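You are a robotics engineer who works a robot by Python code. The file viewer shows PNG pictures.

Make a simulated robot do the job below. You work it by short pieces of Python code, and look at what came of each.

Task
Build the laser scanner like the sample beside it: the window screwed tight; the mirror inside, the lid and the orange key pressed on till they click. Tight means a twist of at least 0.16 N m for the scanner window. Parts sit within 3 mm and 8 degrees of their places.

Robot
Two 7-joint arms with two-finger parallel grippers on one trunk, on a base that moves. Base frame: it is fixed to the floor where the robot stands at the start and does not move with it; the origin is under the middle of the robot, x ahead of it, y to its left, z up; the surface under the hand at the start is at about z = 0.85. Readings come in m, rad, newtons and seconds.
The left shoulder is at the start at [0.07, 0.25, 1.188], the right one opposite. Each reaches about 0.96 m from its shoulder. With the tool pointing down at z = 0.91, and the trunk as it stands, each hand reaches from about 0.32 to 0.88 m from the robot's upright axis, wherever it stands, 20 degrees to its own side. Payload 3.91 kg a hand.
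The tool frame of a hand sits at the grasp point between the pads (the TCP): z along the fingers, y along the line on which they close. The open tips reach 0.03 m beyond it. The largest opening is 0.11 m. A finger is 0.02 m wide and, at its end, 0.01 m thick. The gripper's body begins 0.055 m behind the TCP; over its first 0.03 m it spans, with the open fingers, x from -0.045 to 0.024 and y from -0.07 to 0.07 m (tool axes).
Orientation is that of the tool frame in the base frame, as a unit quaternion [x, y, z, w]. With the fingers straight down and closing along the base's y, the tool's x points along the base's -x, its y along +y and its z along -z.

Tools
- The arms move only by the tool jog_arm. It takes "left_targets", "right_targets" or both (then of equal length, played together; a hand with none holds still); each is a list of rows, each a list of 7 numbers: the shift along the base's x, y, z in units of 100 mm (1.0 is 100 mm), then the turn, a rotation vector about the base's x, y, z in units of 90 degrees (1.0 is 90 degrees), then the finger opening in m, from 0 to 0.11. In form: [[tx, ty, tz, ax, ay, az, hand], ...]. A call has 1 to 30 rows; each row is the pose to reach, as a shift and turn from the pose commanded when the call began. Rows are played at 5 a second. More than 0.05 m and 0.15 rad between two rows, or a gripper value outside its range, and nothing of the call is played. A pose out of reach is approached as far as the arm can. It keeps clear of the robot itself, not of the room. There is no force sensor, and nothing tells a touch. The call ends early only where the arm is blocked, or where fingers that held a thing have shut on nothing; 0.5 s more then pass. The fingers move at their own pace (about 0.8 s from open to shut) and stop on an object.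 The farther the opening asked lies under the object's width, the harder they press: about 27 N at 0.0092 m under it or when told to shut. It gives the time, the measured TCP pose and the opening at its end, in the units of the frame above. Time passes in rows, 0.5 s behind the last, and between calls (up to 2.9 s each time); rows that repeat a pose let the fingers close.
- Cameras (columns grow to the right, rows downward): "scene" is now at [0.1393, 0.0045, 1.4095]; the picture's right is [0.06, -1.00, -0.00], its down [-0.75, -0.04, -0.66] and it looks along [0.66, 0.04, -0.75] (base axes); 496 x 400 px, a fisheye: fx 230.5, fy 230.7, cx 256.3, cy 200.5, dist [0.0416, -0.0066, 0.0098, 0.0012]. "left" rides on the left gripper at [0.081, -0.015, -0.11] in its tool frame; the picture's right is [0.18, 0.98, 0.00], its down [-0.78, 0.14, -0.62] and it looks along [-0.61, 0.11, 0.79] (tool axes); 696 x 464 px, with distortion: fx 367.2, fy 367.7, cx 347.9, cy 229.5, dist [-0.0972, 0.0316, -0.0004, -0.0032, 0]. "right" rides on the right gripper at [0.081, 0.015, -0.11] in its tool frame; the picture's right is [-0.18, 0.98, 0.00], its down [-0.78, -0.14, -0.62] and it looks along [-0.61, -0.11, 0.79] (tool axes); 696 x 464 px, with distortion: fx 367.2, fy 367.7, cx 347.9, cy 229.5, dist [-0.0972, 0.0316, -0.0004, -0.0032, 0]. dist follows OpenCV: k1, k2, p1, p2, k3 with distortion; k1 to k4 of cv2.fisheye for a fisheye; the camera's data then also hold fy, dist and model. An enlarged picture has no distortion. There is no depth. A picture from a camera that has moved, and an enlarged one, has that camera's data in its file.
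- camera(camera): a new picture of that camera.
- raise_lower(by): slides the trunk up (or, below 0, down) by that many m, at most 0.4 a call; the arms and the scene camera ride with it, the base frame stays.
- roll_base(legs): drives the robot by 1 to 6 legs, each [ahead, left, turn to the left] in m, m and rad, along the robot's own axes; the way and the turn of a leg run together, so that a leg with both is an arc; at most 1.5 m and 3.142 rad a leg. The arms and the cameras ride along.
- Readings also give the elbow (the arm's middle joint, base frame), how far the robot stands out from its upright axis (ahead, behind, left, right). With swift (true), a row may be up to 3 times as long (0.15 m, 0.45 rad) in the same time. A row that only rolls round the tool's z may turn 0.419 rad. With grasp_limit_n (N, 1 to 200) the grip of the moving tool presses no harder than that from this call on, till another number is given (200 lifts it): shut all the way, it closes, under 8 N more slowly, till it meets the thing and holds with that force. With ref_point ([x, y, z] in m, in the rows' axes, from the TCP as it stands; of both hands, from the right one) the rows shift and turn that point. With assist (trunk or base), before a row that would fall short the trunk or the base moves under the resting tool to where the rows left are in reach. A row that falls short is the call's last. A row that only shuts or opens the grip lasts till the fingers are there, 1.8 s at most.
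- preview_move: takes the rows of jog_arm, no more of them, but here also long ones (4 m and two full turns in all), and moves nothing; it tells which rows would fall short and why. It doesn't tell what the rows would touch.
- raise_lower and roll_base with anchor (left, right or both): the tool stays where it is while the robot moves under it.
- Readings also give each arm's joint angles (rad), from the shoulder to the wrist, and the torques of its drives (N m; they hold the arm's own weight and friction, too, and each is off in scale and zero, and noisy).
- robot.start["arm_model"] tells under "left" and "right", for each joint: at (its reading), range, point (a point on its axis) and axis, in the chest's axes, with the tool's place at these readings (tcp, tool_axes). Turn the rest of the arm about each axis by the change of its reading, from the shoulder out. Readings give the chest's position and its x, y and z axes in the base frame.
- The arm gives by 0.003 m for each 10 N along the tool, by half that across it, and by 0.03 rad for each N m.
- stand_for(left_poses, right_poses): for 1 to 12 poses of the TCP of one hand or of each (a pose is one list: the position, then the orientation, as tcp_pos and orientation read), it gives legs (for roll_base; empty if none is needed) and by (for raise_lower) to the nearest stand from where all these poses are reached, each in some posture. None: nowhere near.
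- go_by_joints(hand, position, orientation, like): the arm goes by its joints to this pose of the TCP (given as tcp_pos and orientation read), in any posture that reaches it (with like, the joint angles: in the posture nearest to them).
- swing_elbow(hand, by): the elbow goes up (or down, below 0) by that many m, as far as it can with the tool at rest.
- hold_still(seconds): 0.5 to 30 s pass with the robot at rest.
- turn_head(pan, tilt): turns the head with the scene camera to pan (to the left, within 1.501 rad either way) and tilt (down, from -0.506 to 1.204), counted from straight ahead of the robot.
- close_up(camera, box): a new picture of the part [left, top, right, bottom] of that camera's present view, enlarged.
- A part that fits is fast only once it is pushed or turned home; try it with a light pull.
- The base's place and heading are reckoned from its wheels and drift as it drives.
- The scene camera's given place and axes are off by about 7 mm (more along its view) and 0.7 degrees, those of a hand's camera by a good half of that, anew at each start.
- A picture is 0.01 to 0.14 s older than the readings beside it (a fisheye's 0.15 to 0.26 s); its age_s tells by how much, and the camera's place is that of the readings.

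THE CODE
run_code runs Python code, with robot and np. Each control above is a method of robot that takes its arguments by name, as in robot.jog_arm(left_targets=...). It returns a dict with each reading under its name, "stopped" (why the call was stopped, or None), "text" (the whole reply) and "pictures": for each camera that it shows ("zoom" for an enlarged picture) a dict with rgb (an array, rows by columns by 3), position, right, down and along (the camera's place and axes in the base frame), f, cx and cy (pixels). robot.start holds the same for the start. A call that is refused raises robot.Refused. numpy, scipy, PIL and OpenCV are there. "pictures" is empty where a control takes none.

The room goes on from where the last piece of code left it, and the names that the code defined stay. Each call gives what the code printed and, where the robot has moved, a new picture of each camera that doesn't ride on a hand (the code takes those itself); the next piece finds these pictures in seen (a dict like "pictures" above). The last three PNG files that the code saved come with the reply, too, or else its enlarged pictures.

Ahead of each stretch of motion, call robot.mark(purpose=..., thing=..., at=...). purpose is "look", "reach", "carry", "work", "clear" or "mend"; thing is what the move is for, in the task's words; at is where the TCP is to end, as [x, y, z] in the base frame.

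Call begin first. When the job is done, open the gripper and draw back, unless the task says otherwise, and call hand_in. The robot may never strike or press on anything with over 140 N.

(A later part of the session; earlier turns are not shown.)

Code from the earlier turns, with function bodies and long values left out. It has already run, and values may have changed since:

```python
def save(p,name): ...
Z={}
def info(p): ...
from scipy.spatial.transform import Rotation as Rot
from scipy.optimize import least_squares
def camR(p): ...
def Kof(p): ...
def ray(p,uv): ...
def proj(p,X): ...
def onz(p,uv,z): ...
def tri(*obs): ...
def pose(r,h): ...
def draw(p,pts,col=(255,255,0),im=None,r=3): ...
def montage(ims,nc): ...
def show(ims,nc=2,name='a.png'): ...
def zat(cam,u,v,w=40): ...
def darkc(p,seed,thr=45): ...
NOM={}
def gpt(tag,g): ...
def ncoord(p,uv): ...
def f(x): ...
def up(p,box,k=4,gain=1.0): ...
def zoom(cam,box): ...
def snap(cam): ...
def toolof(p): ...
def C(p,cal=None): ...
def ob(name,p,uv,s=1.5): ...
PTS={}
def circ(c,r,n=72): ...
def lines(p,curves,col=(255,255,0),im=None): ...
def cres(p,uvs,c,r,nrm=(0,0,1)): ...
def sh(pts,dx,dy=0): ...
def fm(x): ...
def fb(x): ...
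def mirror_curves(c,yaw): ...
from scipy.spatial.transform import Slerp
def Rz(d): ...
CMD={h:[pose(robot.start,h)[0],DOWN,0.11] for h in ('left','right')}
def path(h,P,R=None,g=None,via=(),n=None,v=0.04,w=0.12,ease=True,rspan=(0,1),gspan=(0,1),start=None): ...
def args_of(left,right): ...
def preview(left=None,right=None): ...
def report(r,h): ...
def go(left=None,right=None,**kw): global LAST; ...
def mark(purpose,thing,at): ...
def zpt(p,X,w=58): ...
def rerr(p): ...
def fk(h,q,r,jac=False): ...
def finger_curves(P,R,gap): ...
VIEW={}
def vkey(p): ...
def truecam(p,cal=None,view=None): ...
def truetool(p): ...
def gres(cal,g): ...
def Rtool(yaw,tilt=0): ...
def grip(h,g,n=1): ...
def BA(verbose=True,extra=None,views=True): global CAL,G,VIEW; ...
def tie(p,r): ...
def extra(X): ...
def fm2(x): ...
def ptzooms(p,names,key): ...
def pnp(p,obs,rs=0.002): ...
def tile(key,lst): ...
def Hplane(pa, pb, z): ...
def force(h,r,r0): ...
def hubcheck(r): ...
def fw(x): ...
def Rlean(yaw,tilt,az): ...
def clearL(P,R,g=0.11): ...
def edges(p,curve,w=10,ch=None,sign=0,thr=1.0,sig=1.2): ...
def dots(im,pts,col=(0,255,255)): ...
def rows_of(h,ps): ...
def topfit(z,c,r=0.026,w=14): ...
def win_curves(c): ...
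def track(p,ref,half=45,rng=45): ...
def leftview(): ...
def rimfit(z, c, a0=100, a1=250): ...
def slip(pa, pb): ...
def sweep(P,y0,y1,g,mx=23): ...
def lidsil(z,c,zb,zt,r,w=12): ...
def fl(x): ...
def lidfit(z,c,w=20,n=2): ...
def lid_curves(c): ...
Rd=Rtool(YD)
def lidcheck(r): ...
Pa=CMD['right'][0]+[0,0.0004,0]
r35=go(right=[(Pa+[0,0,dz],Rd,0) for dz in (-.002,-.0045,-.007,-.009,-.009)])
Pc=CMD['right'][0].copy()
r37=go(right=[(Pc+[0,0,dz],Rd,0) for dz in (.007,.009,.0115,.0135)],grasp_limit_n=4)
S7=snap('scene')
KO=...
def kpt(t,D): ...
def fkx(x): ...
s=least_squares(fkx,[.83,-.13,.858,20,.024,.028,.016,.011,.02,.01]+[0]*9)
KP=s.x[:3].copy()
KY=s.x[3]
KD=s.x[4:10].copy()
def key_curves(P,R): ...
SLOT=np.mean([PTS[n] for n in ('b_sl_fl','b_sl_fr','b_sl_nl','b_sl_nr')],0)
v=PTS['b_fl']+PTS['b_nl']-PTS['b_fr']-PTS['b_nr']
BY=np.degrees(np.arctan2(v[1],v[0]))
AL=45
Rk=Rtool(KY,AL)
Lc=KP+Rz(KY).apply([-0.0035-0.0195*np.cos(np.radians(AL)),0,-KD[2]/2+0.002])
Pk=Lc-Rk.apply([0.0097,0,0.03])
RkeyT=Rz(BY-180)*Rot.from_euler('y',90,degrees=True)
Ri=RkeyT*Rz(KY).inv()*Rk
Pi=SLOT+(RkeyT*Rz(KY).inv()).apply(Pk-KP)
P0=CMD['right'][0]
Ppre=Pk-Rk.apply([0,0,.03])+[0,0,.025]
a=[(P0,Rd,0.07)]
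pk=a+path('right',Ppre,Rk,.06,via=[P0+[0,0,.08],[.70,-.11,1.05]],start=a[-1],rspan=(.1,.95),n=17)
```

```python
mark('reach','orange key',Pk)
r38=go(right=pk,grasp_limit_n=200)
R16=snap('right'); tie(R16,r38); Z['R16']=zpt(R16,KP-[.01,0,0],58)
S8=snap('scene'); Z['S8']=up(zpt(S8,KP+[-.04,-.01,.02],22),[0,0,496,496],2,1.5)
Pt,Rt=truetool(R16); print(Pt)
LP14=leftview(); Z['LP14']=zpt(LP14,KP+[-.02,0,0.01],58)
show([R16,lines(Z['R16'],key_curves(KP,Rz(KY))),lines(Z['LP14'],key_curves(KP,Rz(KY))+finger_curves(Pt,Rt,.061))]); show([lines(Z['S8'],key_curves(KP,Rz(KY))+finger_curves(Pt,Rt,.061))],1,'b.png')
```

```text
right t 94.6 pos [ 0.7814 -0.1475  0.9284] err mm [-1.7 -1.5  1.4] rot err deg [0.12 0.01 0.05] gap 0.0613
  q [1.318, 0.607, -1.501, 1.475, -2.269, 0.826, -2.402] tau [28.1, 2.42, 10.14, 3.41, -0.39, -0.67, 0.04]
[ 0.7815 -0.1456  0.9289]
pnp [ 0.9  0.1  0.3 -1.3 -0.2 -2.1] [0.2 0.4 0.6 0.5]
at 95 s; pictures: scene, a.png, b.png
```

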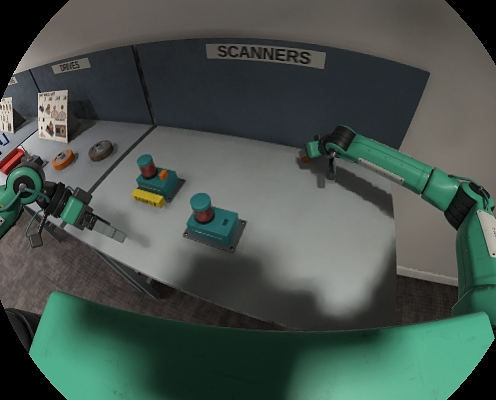

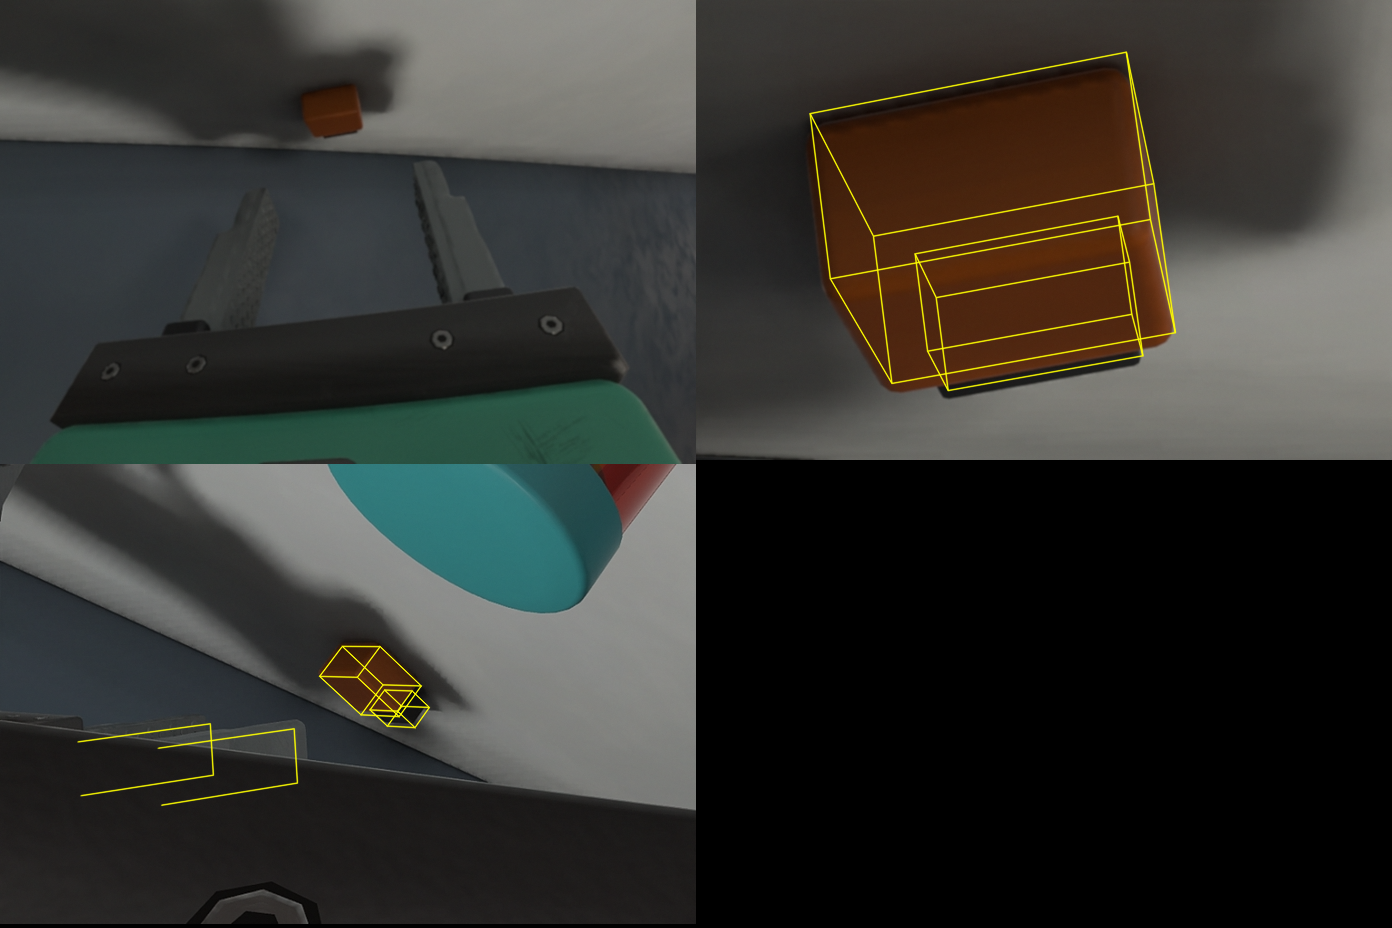

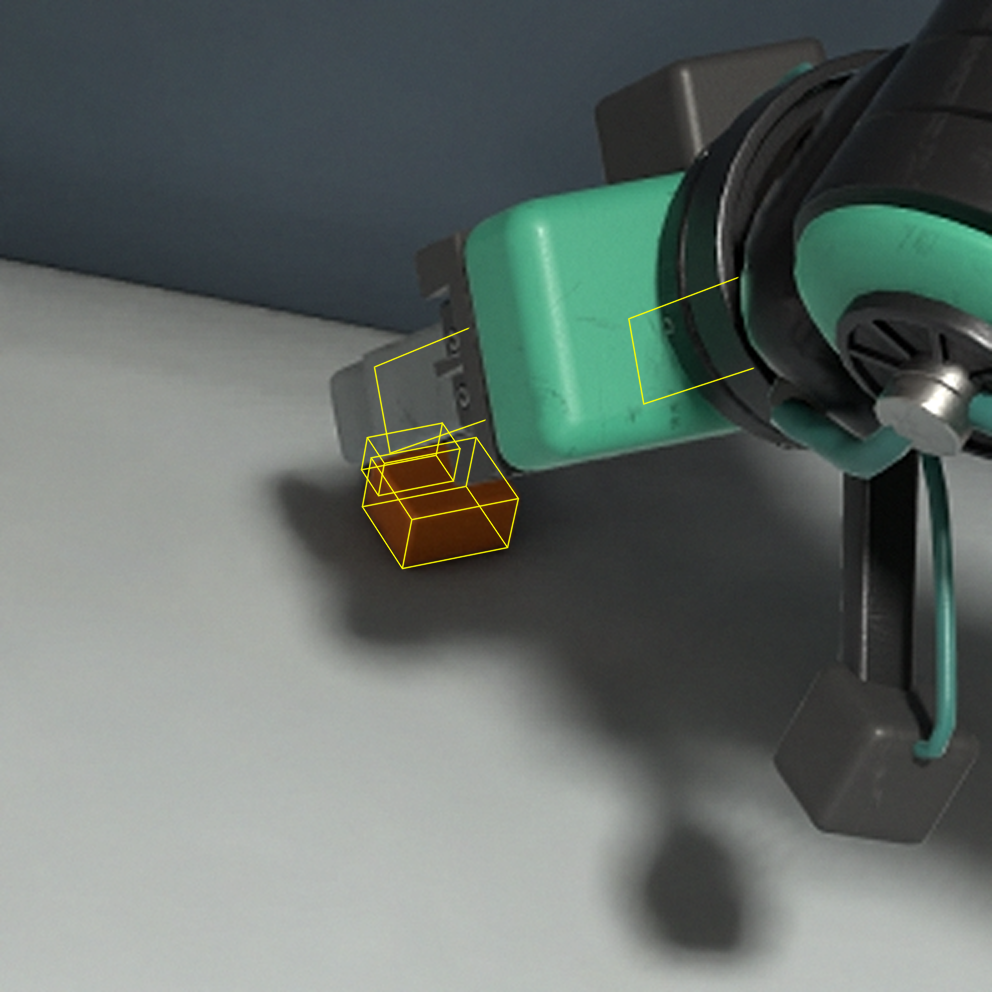

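```python
Pg=Pk+[0.0015,0,-0.0005]
mark('reach','orange key',Pg)
r39=go(right=path('right',Pg,g=0.044,via=[Pg+[-.004,-.0015,.02]],n=6))
R17=snap('right'); tie(R17,r39); Z['R17']=zpt(R17,KP-[.01,0,0],85)
Pt,Rt=truetool(R17); print(Pt,(Pt-Pk)*1000)
LP15=leftview(); Z['LP15']=up(zpt(LP15,KP+[-.01,0,0.005],58),[232,153,464,307],3,1.5)
show([R17,lines(Z['R17'],key_curves(KP,Rz(KY))+finger_curves(Pt,Rt,.045)),lines(Z['LP15'],key_curves(KP,Rz(KY))+finger_curves(Pt,Rt,.045)),Z['LP15']])
```

```text
right t 96.1 pos [ 0.8044 -0.1379  0.8807] err mm [-0.1  0.9  0.4] rot err deg [-0.   -0.16  0.12] gap 0.0453
  q [1.265, 0.532, -1.518, 1.332, -2.297, 0.737, -2.426] tau [27.88, 1.53, 9.35, 3.36, -0.38, -0.67, 0.11]
[ 0.8042 -0.1372  0.8815] [1.2097 1.6811 0.6784]
pnp [ 0.9 -0.   0.3 -1.  -0.2 -2.2] [0.5 0.5 0.4 0.4]
at 96 s; pictures: scene, a.png
```

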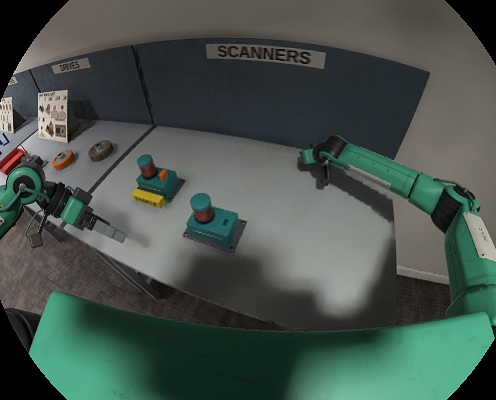

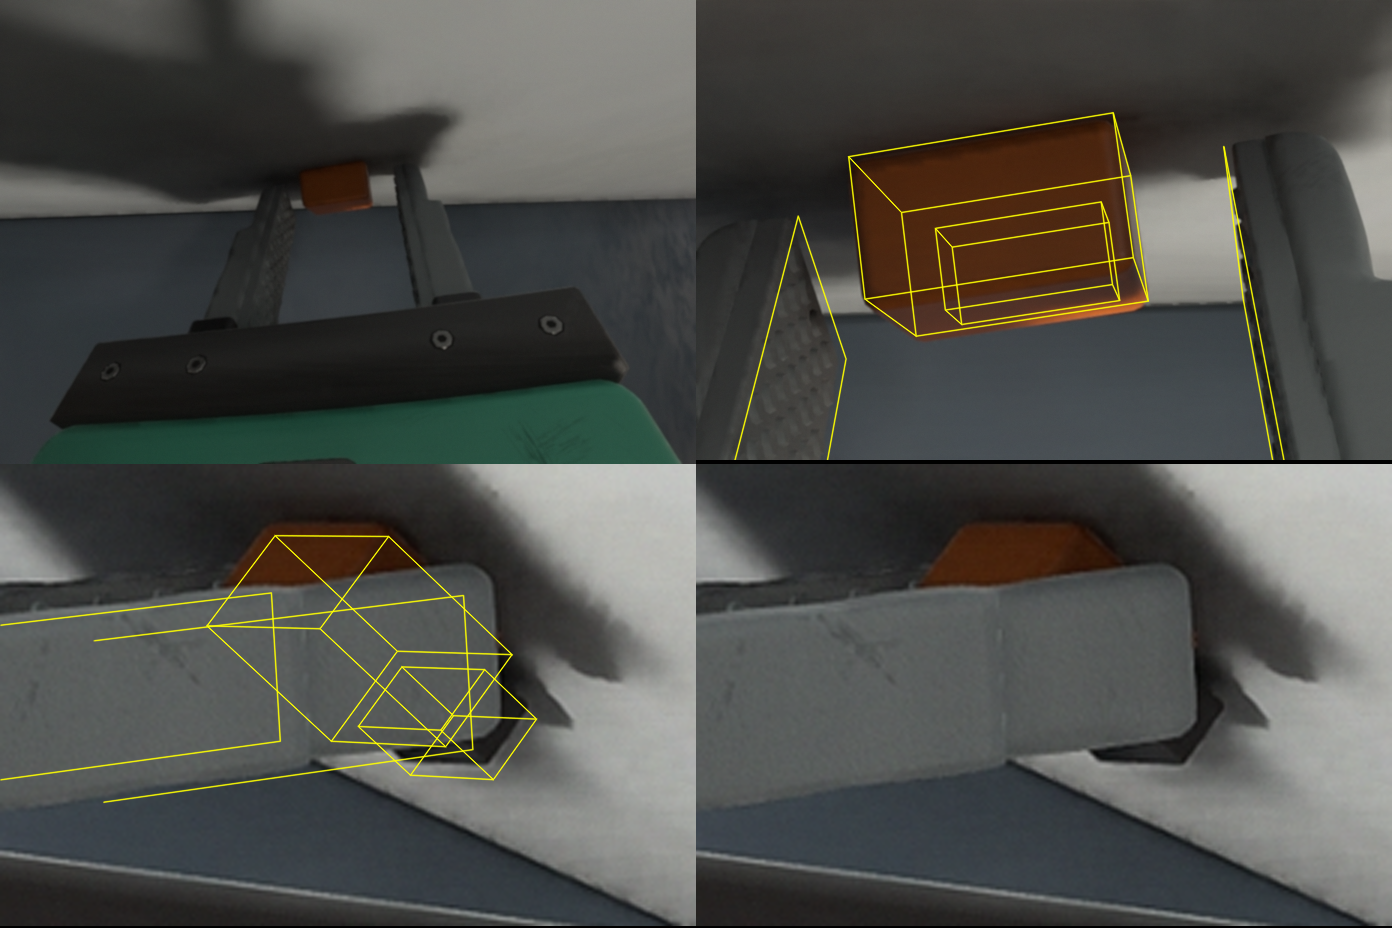

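```python
Pg2=Pg+Rz(KY).apply([-0.0013,-0.0008,0])
mark('reach','orange key',Pg2)
r40=go(right=[(Pg2,Rk,0.04),(Pg2,Rk,0)])
R18=snap('right'); tie(R18,r40); Z['R18']=zoom('right',[272,142,412,234])
Pt,Rt=truetool(R18); print(Pt,(Pt-Pk)*1000)
LP16=leftview(); Z['LP16']=up(zpt(LP16,KP+[-.01,0,0.005],58),[232,153,464,307],3,1.5)
z=up(Z['R18'],[0,0,696,460],1,2)
show([z,lines(z,key_curves(KP,Rz(KY))+finger_curves(Pt,Rt,.027)),lines(Z['LP16'],key_curves(KP,Rz(KY))+finger_curves(Pt,Rt,.043)),Z['LP16']])
Pq=Pi+[0.001,0,0.035]
pc=path('right',Pq,Ri,via=[Pg2+[-.01,0,.14],[.56,-.02,1.06],Pq+[0,-.01,.07]],rspan=(.1,.92),n=29)
print(np.degrees((Ri*Rk.inv()).magnitude()),max((b[1]*a[1].inv()).magnitude() for a,b in zip(pc,pc[1:]))); preview(right=pc)
for p_,R_,_ in pc[::3]: print(p_,R_.apply([0,0,1]),p_+R_.apply(NOM['right'][0]))
```

```text
right t 96.8 pos [ 0.8028 -0.1393  0.8815] err mm [-0.8  0.7  1.2] rot err deg [-0.13 -0.03  0.07] gap 0.0266
  q [1.265, 0.538, -1.52, 1.339, -2.297, 0.738, -2.426] tau [28.03, 2.25, 9.2, 4.01, -0.28, -0.58, 0.16]
[ 0.8031 -0.1383  0.8821] [0.0749 0.5803 1.3151]
pnp [ 0.9  0.1  0.4 -1.  -0.3 -2.3] [0.6 0.5 0.6 0.4]
141.25256434512377 0.14503931265021833
every row is in reach
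[ 0.8029 -0.1399  0.8864] [ 0.6652  0.2397 -0.7071] [ 0.6689 -0.1729  0.9074]
[ 0.7951 -0.1369  0.9157] [ 0.6652  0.2397 -0.7071] [ 0.661  -0.1698  0.9367]
[ 0.7702 -0.1246  0.9535] [ 0.6134  0.2284 -0.756 ] [ 0.6359 -0.1421  0.9872]
[ 0.7269 -0.1008  0.9879] [ 0.5084  0.2385 -0.8274] [ 0.6007 -0.0951  1.0472]
[ 0.6721 -0.0677  1.0133] [ 0.3834  0.2948 -0.8752] [ 0.5672 -0.0456  1.1026]
[ 0.6136 -0.0289  1.0282] [ 0.2693  0.3942 -0.8787] [ 0.5407 -0.0036  1.1446]
[0.5583 0.012  1.0324] [ 0.1949  0.5117 -0.8368] [0.5202 0.0262 1.1659]
[0.5126 0.0506 1.0249] [ 0.1681  0.6164 -0.7693] [0.5035 0.0452 1.1641]
[0.483  0.0808 1.0049] [ 0.1738  0.6854 -0.7071] [0.4919 0.0569 1.1422]
[0.4738 0.0941 0.9796] [ 0.1738  0.6854 -0.7071] [0.4826 0.0702 1.1169]
at 97 s; pictures: scene, a.png
```

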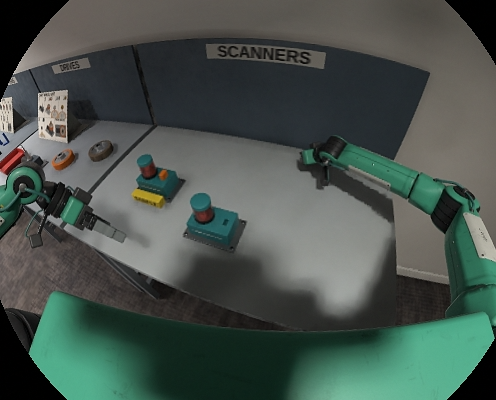

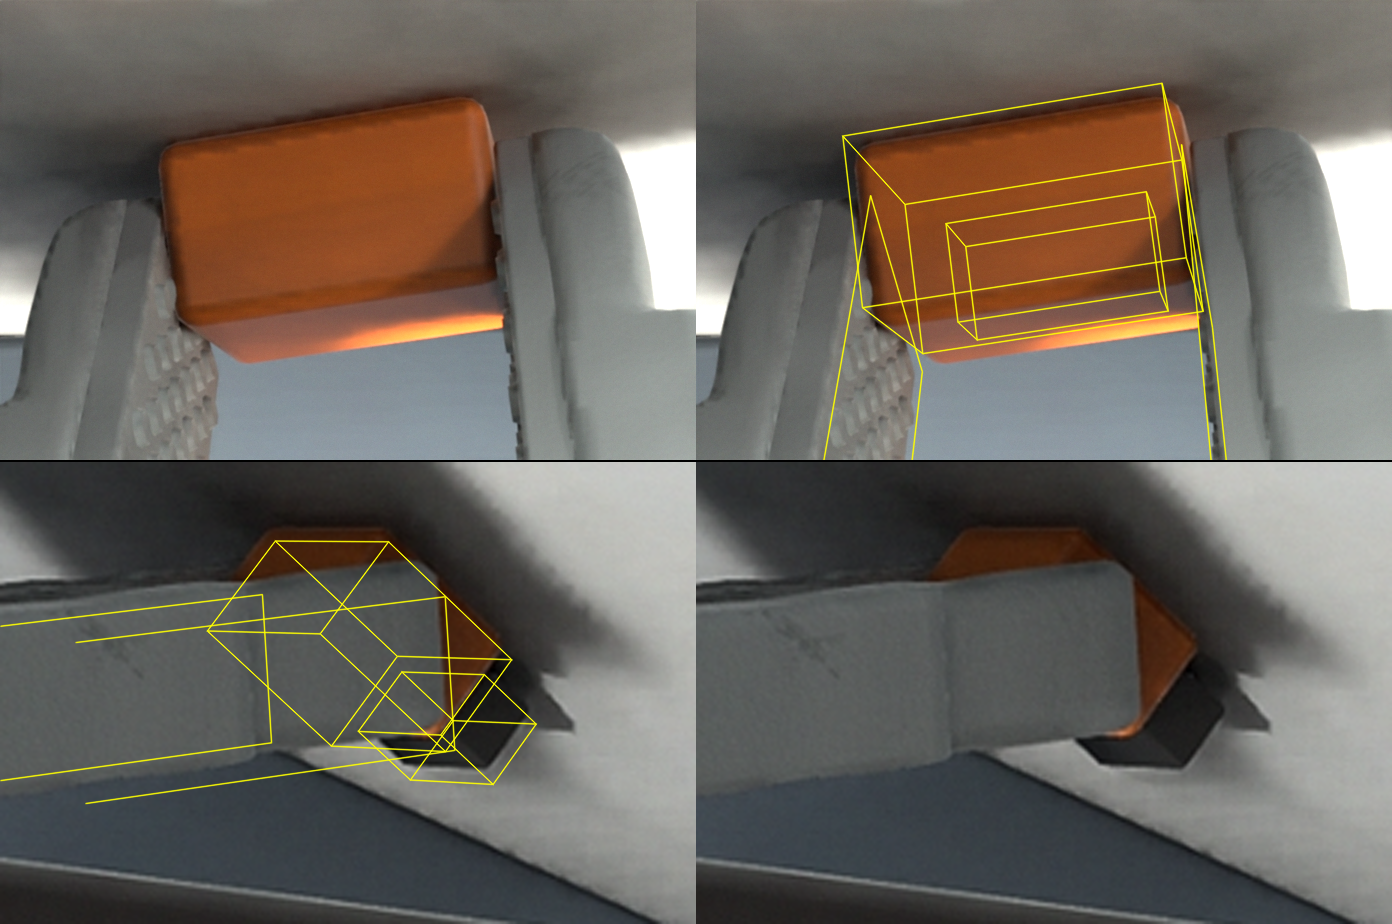

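```python
KT=(Rt.inv().apply(KP+Rz(KY).apply([0.0005,0.001,0.001])-Pt),Rt.inv()*Rz(KY))
Pq=Pi+[0.001,0,0.024]
pc=path('right',Pq,Ri,via=[Pg2+[-.01,0,.14],[.56,-.02,1.05],Pq+[0,-.01,.07]],rspan=(.1,.92),n=29)
mark('carry','orange key',Pi)
r41=go(right=pc)
R19=snap('right'); tie(R19,r41); Z['R19']=zoom('right',[272,142,412,234])
Pt,Rt=truetool(R19); Pkey,Rkey=Pt+Rt.apply(KT[0]),Rt*KT[1]; print((Pkey-SLOT)*1000)
LP17=leftview(); Z['LP17']=up(zpt(LP17,SLOT+[0,0,0.02],58),[174,90,522,370],2,1.5)
S9=snap('scene'); Z['S9']=up(zpt(S9,[.485,.135,.925],22),[0,0,496,496],2,1.4)
slotc=[[PTS[n] for n in ('b_sl_fl','b_sl_fr','b_sl_nr','b_sl_nl','b_sl_fl')],[PTS[n] for n in ('b_fl','b_fr','b_nr','b_nl','b_fl')]]
z=up(Z['R19'],[0,0,696,460],1,1.3)
show([lines(R19,slotc),lines(z,key_curves(Pkey,Rkey)),lines(Z['LP17'],key_curves(Pkey,Rkey)+slotc),Z['LP17']]); show([Z['S9']],1,'b.png')
```

```text
right t 103.0 pos [0.4712 0.0961 0.9632] err mm [-2.3  0.8  0.6] rot err deg [0.11 0.16 0.22] gap 0.0266
  q [0.937, 0.374, -1.15, 2.053, -2.15, 1.171, 0.134] tau [20.38, 0.22, 8.3, 6.33, -0.2, -0.95, 0.08]
[-0.5488  0.7415 23.4782]
pnp [ 0.9  0.1  0.3 -1.3 -0.3 -2.1] [0.5 0.4 0.4]
at 103 s; pictures: scene, a.png, b.png
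```

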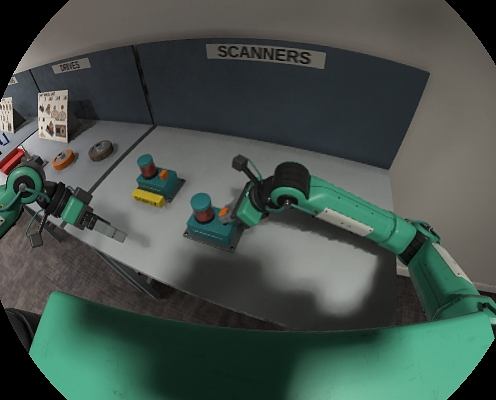

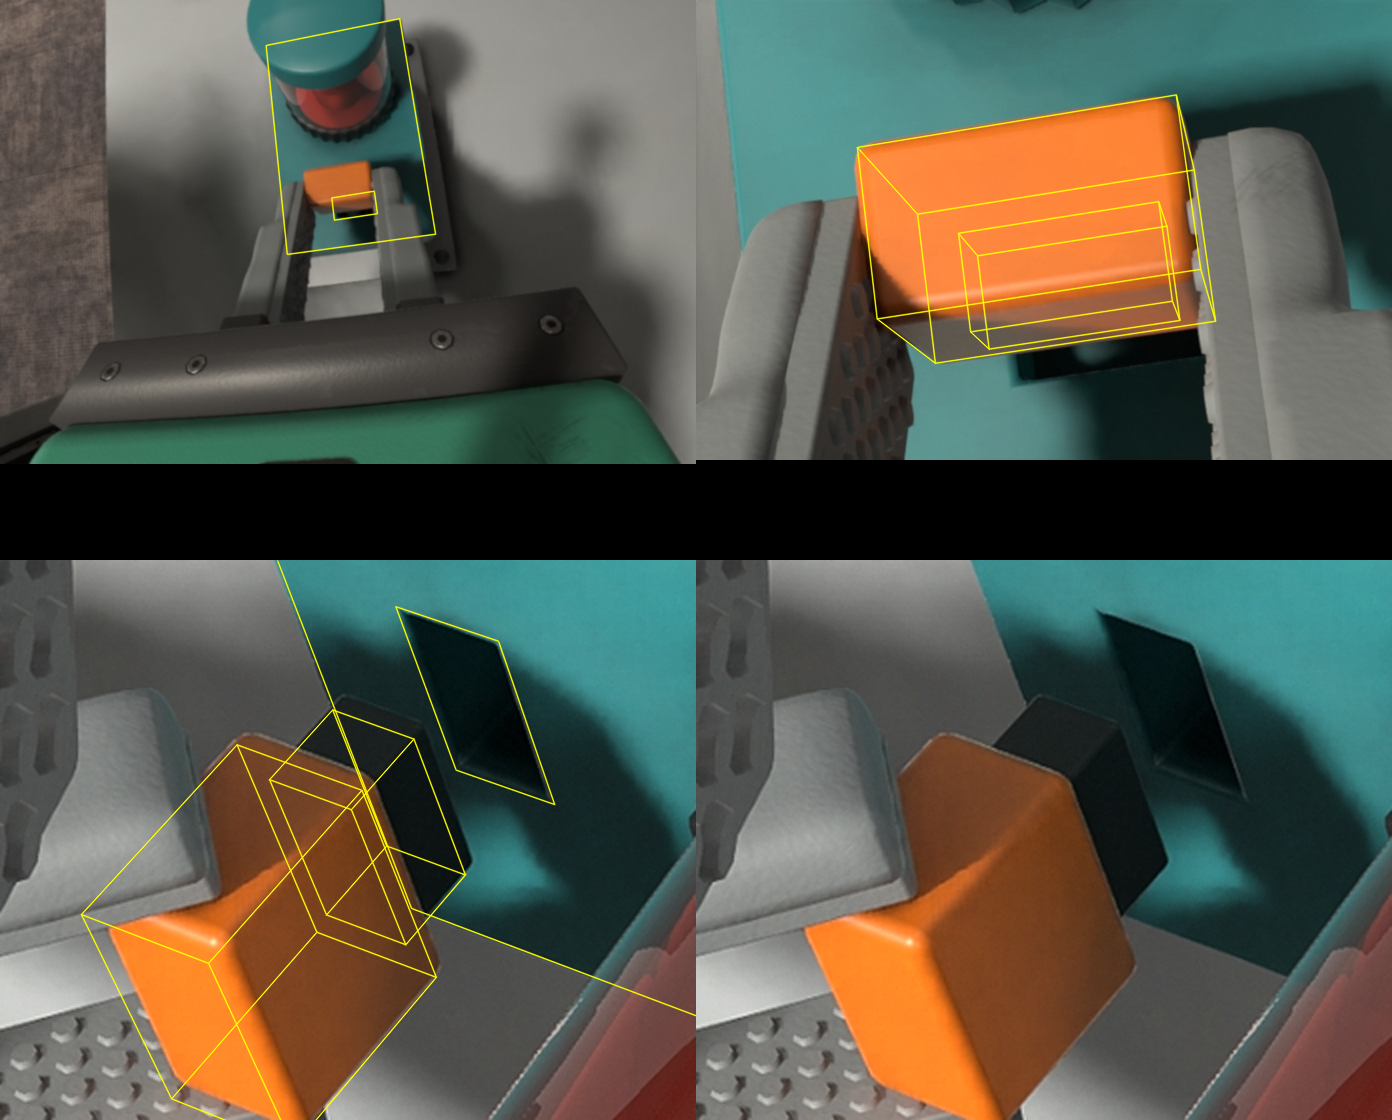

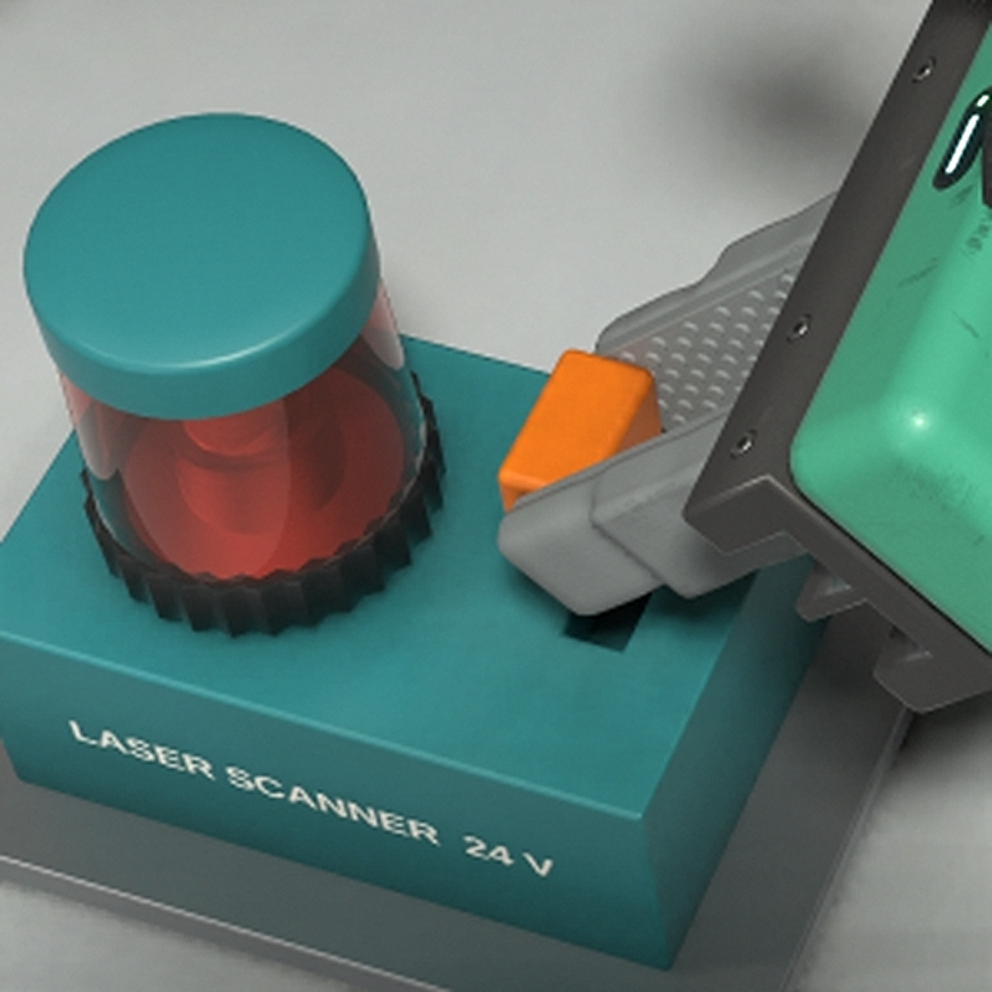

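```python
def seg(a,b,t0,t1,n=25): return PTS[a]+np.linspace(t0,t1,n)[:,None]*(PTS[b]-PTS[a])
ims=ptzooms(R19,['b_fl','b_fr','b_sl_nr'],'R19')
show(ims,3)
S=Z['S9']; k=vkey(S)
so=[('b_sl_nl',S,(560,636)),('b_sl_nr',S,(628,653)),('b_nr',S,(639,816))]
nc=[ncoord(z_,uv) for n,z_,uv in so]
def f(d):
    t,Rc=truecam(S,None,{k:d}); return np.r_[np.concatenate([((lambda v:v/np.linalg.norm(v))(Rc.T@(PTS[n]-t))-c)/.0004 for c,(n,_,_) in zip(nc,so)]),d/0.001]
VIEW[k]=least_squares(f,np.zeros(6)).x; print(VIEW[k]*1000)
KO2=[(Z['LP17'],sh([uv],0,560)[0],t) for uv,t in [((341,694),('p',-1,1)),((421,722),('p',-1,-1)),((473,860),('p',1,-1)),((245,728),(0,-1,1)),((372,774),(0,-1,-1)),((444,966),(0,1,-1)),((222,945),(1,-1,-1)),((180,1083),(1,1,1))]]
KO2+=[(S,(566,345),(1,1,-1)),(S,(497,474),(1,-1,-1))]
def fk2(x):
    R=Rot.from_rotvec(x[3:])*RkeyT; out=[]
    for p,uv,t in KO2:
        X=x[:3]+R.apply(kpt(t,KD)); o,d=ray(C(p),uv); out+=list(np.cross(X-o,d)/0.0003)
    return np.r_[out,x[3:]/0.015]
s=least_squares(fk2,np.r_[Pkey,0,0,0]); print((s.x[:3]-SLOT)*1000,np.degrees(s.x[3:]),np.std(s.fun),np.sqrt(np.diag(np.linalg.inv(s.jac.T@s.jac)))*1000)
```

```text
b_fl [231. 232.]
b_fr [232. 232.]
b_sl_nr [231. 231.]
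[-0.2442  0.3311 -0.098   0.1584  0.1662  0.4462]
[-1.4239  1.7293 22.5218] [-0.2983  0.8627 -0.4644] 1.3485738675620433 [0.2117 0.2455 0.175  8.4262 6.0785 7.4166]
at 103 s; pictures: a.png
```

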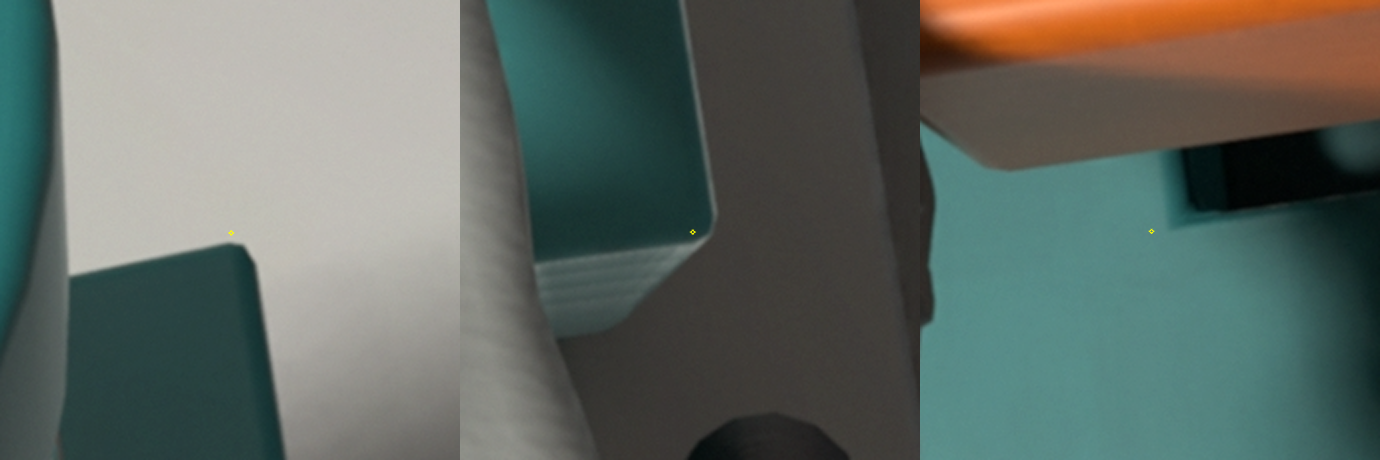

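```python
o19=tile('R19',dict(b_fl=(247,245),b_fr=(711,233),b_sl_nr=(1168,232)))
Pt,Rt=pnp(R19,o19,0.003)
zr=Z['R19']
KO2+=[(zr,(158,149),(1,-1,-1)),(zr,(479,95),(1,1,-1)),(zr,(179,321),(1,-1,1)),(zr,(239,364),(0,-1,1))]
s=least_squares(fk2,np.r_[Pkey,0,0,0]); print((s.x[:3]-SLOT)*1000,np.degrees(s.x[3:]),np.std(s.fun),np.sqrt(np.diag(np.linalg.inv(s.jac.T@s.jac)))*1000)
Pkey,Rkey=s.x[:3],Rot.from_rotvec(s.x[3:])*RkeyT; print('old model',(Pt+Rt.apply(KT[0])-SLOT)*1000)
KT=(Rt.inv().apply(Pkey-Pt),Rt.inv()*Rkey); tip=Pkey+Rkey.apply([KD[3],0,0]); print('tip',(tip-SLOT)*1000)
print('finger low corner over shoulder',(Pt+Rt.apply([-.01,0,.03]))[2]-Pkey[2])
show([lines(zr,key_curves(Pkey,Rkey)+slotc),lines(Z['LP17'],key_curves(Pkey,Rkey)+slotc),lines(S,key_curves(Pkey,Rkey)+slotc)[300:860,200:896]])
```

```text
pnp [-1.2  0.6  1.6  0.9  0.2  0.5] [0.4 0.5 0.6]
[-1.4088  1.5791 22.4798] [-0.0505  0.4737  0.002 ] 1.2779760272882241 [0.1251 0.1541 0.1214 7.1094 5.3477 6.122 ]
old model [-1.2592  1.0097 24.1256]
tip [-1.4918  1.5702 12.4335]
finger low corner over shoulder 0.005227315550527689
at 103 s; pictures: a.png
```

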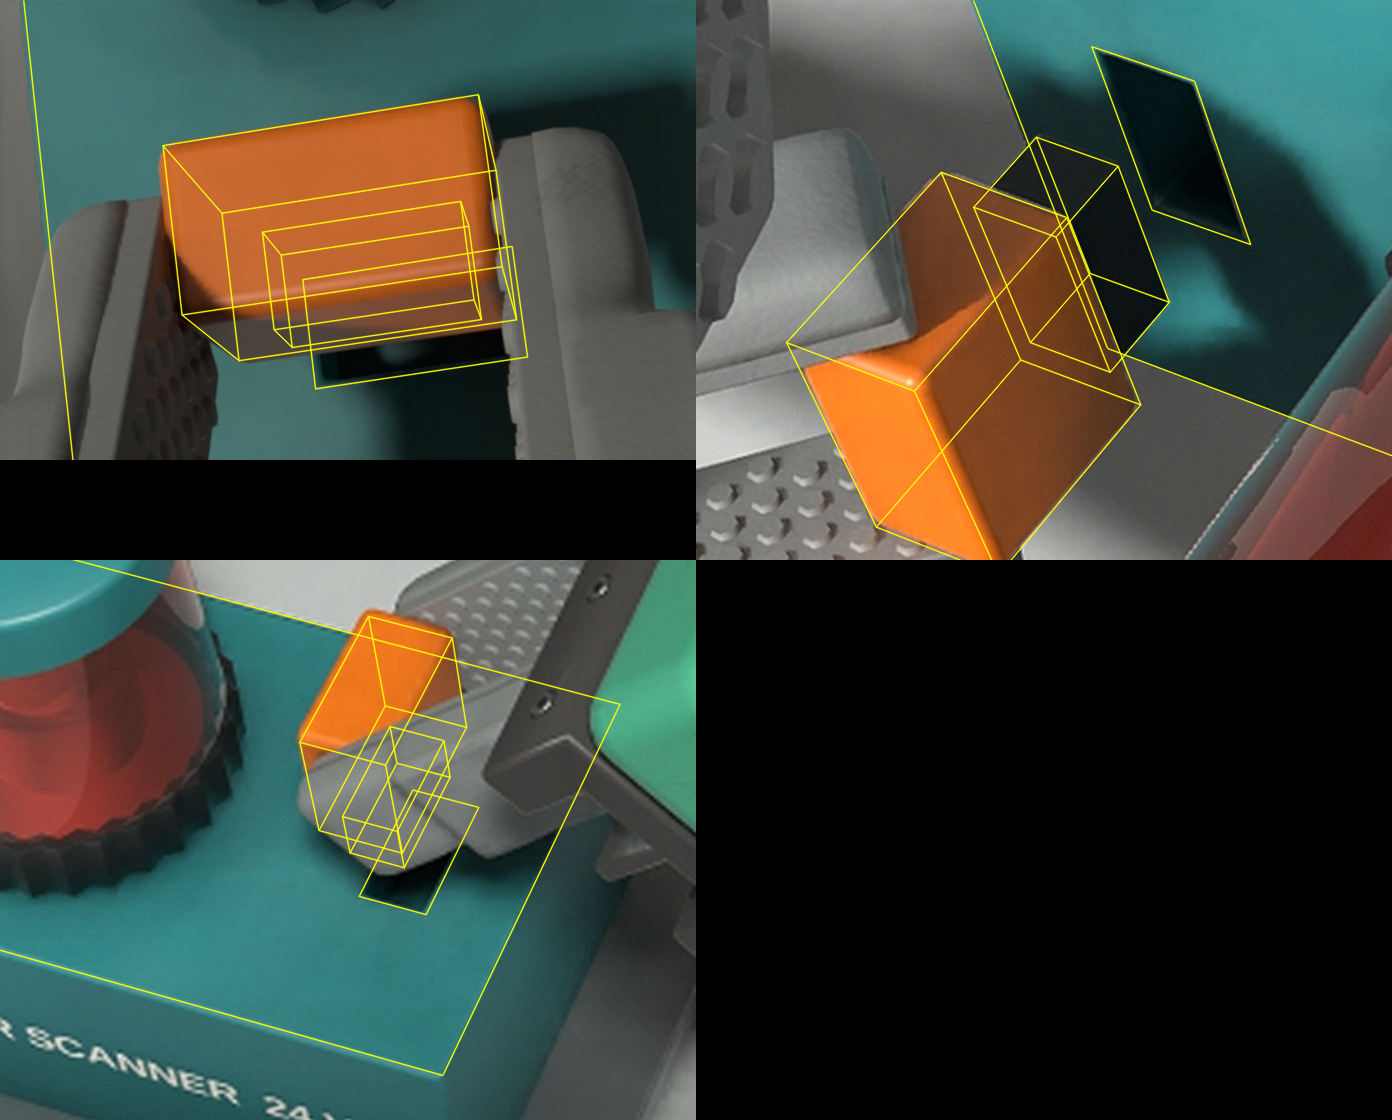

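```python
Pa=CMD['right'][0]+[0.0016,-0.0016,0]
mark('carry','orange key',Pa-[0,0,.0113])
r42=go(right=[(Pa+[0,0,dz],Ri,0) for dz in (-.002,-.006,-.0095,-.0113)])
def keycheck(r):
    p=snap('right'); tie(p,r); Pt,Rt=pnp(p,track(p,o19[:2],30),0.002); Pkey,Rkey=Pt+Rt.apply(KT[0]),Rt*KT[1]
    print('key shoulder - slot',(Pkey-SLOT)*1000,'F',force('right',r,r41))
    z=zoom('right',[272,142,412,234]); l=leftview(); zl=up(zpt(l,SLOT+[0,0,0.012],58),[174,90,522,370],2,1.7)
    show([lines(z,key_curves(Pkey,Rkey)+slotc),p,lines(zl,key_curves(Pkey,Rkey)+slotc),zl]); return z,zl
kz1=keycheck(r42)
```

```text
right t 104.1 pos [0.4736 0.0944 0.9531] err mm [-1.5  0.7  1.8] rot err deg [0.07 0.13 0.31] gap 0.0266
  q [0.92, 0.382, -1.157, 2.044, -2.161, 1.152, 0.117] tau [20.37, 0.75, 6.79, 6.48, -0.22, -1.04, 0.05]
pnp [ 0.2  0.4  0.2 -0.7  1.   0.8] [0.3 0.3]
key shoulder - slot [ 0.2137 -0.3078 11.9087] F [-1.  -0.8 -1.2]
pnp [ 0.9  0.1  0.3 -1.2 -0.3 -2.3] [0.5 0.4 0.4]
at 104 s; pictures: scene, a.png
```

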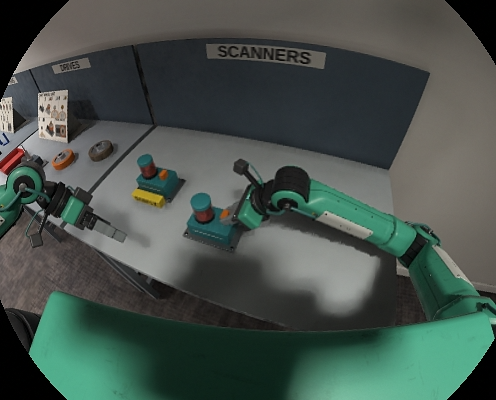

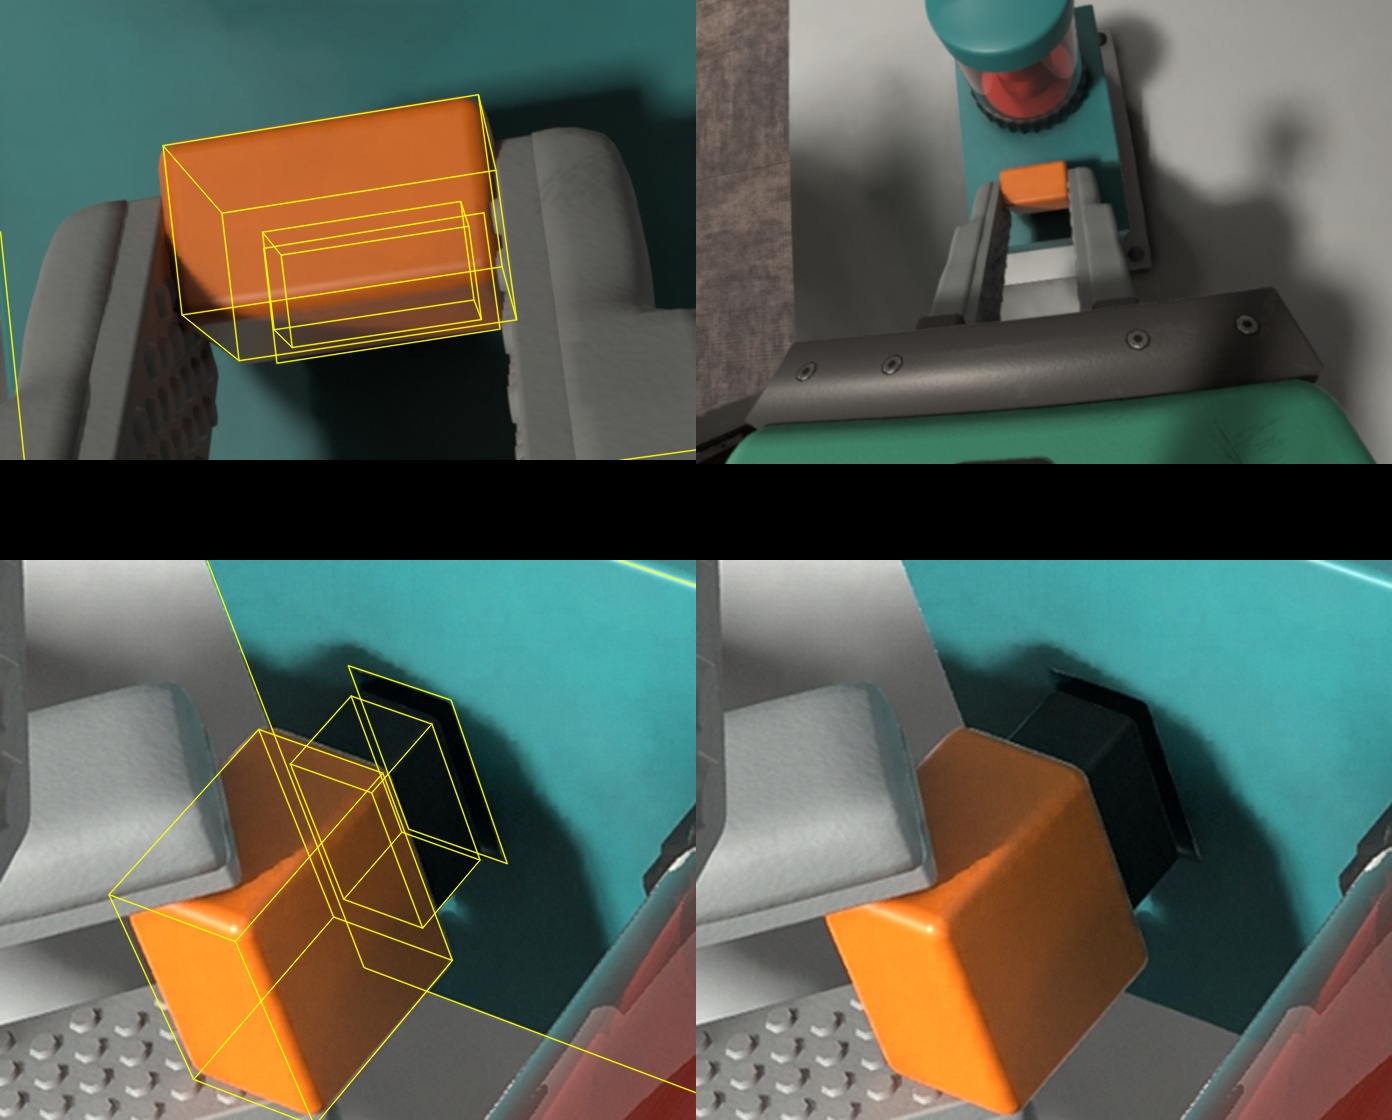

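```python
Pa=CMD['right'][0]+[0,0.0001,0]
mark('work','orange key',Pa-[0,0,.0115])
r43=go(right=[(Pa+[0,0,dz],Ri,0) for dz in (-.0015,-.0035,-.006,-.0085)])
kz2=keycheck(r43)
```

```text
right t 105.3 pos [0.4742 0.0942 0.9464] err mm [-0.9  0.4  3.6] rot err deg [0.54 0.12 0.4 ] gap 0.0266
  q [0.908, 0.386, -1.161, 2.04, -2.168, 1.134, 0.106] tau [18.54, 1.59, 5.15, 5.15, -0.04, 0.27, 0.05]
pnp [-1.  -0.6  0.5 -0.5  2.6  2.8] [0.1]
key shoulder - slot [ 0.3742 -0.1645  5.2488] F [-0.9 -0.9 -5.8]
pnp [ 0.8  0.1  0.5 -1.4 -0.1 -2.1] [0.4 0.5 0.6]
at 105 s; pictures: scene, a.png
```

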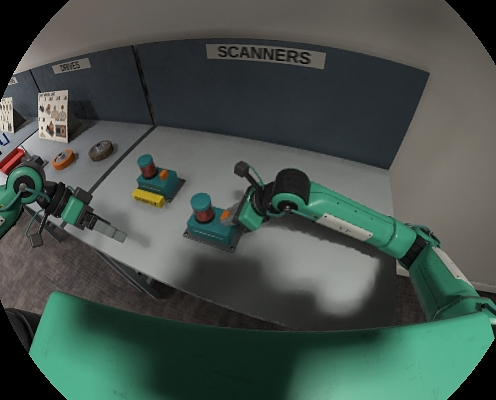

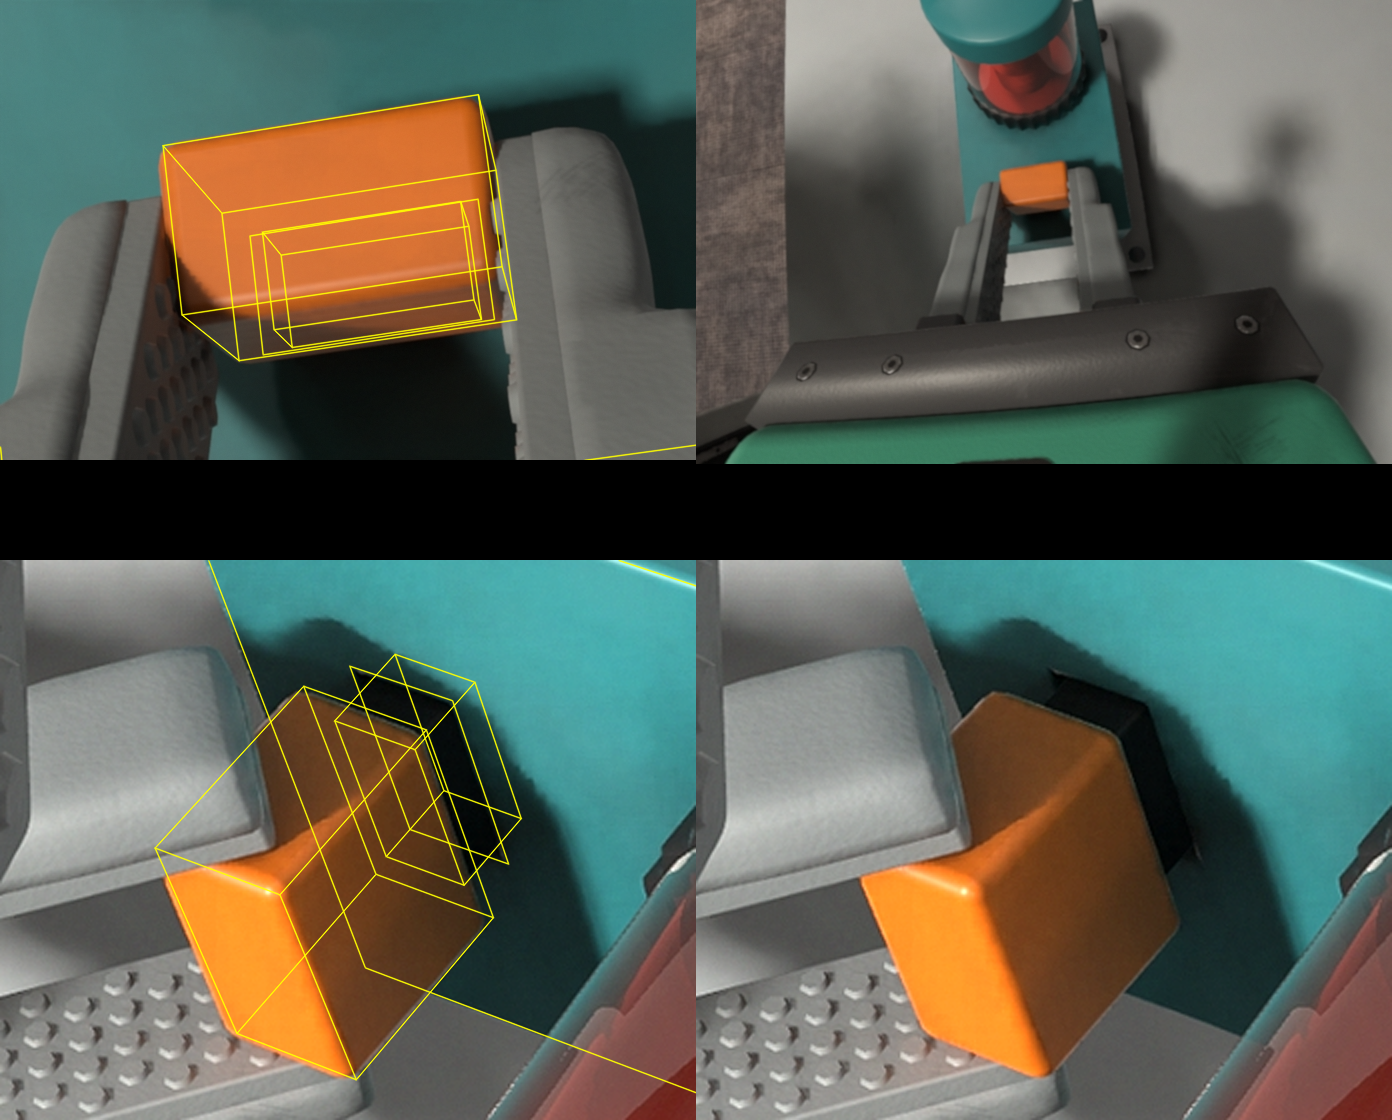

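```python
Pa=CMD['right'][0].copy()
mark('work','orange key',Pa-[0,0,.004])
r44=go(right=[(Pa+[0.02*dz,0.05*dz,dz],Ri,0) for dz in (-.002,-.0045,-.007,-.0095,-.0115,-.0115)])
kz3=keycheck(r44)
```

```text
right t 106.5 pos [0.4731 0.0934 0.9416] err mm [-1.8  0.2 10.3] rot err deg [ 1.36 -0.17  0.43] gap 0.0266
  q [0.89, 0.393, -1.162, 2.037, -2.18, 1.108, 0.094] tau [10.45, 3.71, -0.97, 0.69, 0.15, 2.48, -0.06]
pnp [-0.7 -0.9  0.9 -0.8  3.2  1.7] [0.]
key shoulder - slot [ 0.1261 -0.2493  0.5427] F [ -0.5   2.6 -23.5]
pnp [-0.7 -0.6  1.5  0.7 -0.3 -4. ] [0.6 0.5 0.6]
at 107 s; pictures: scene, a.png
```

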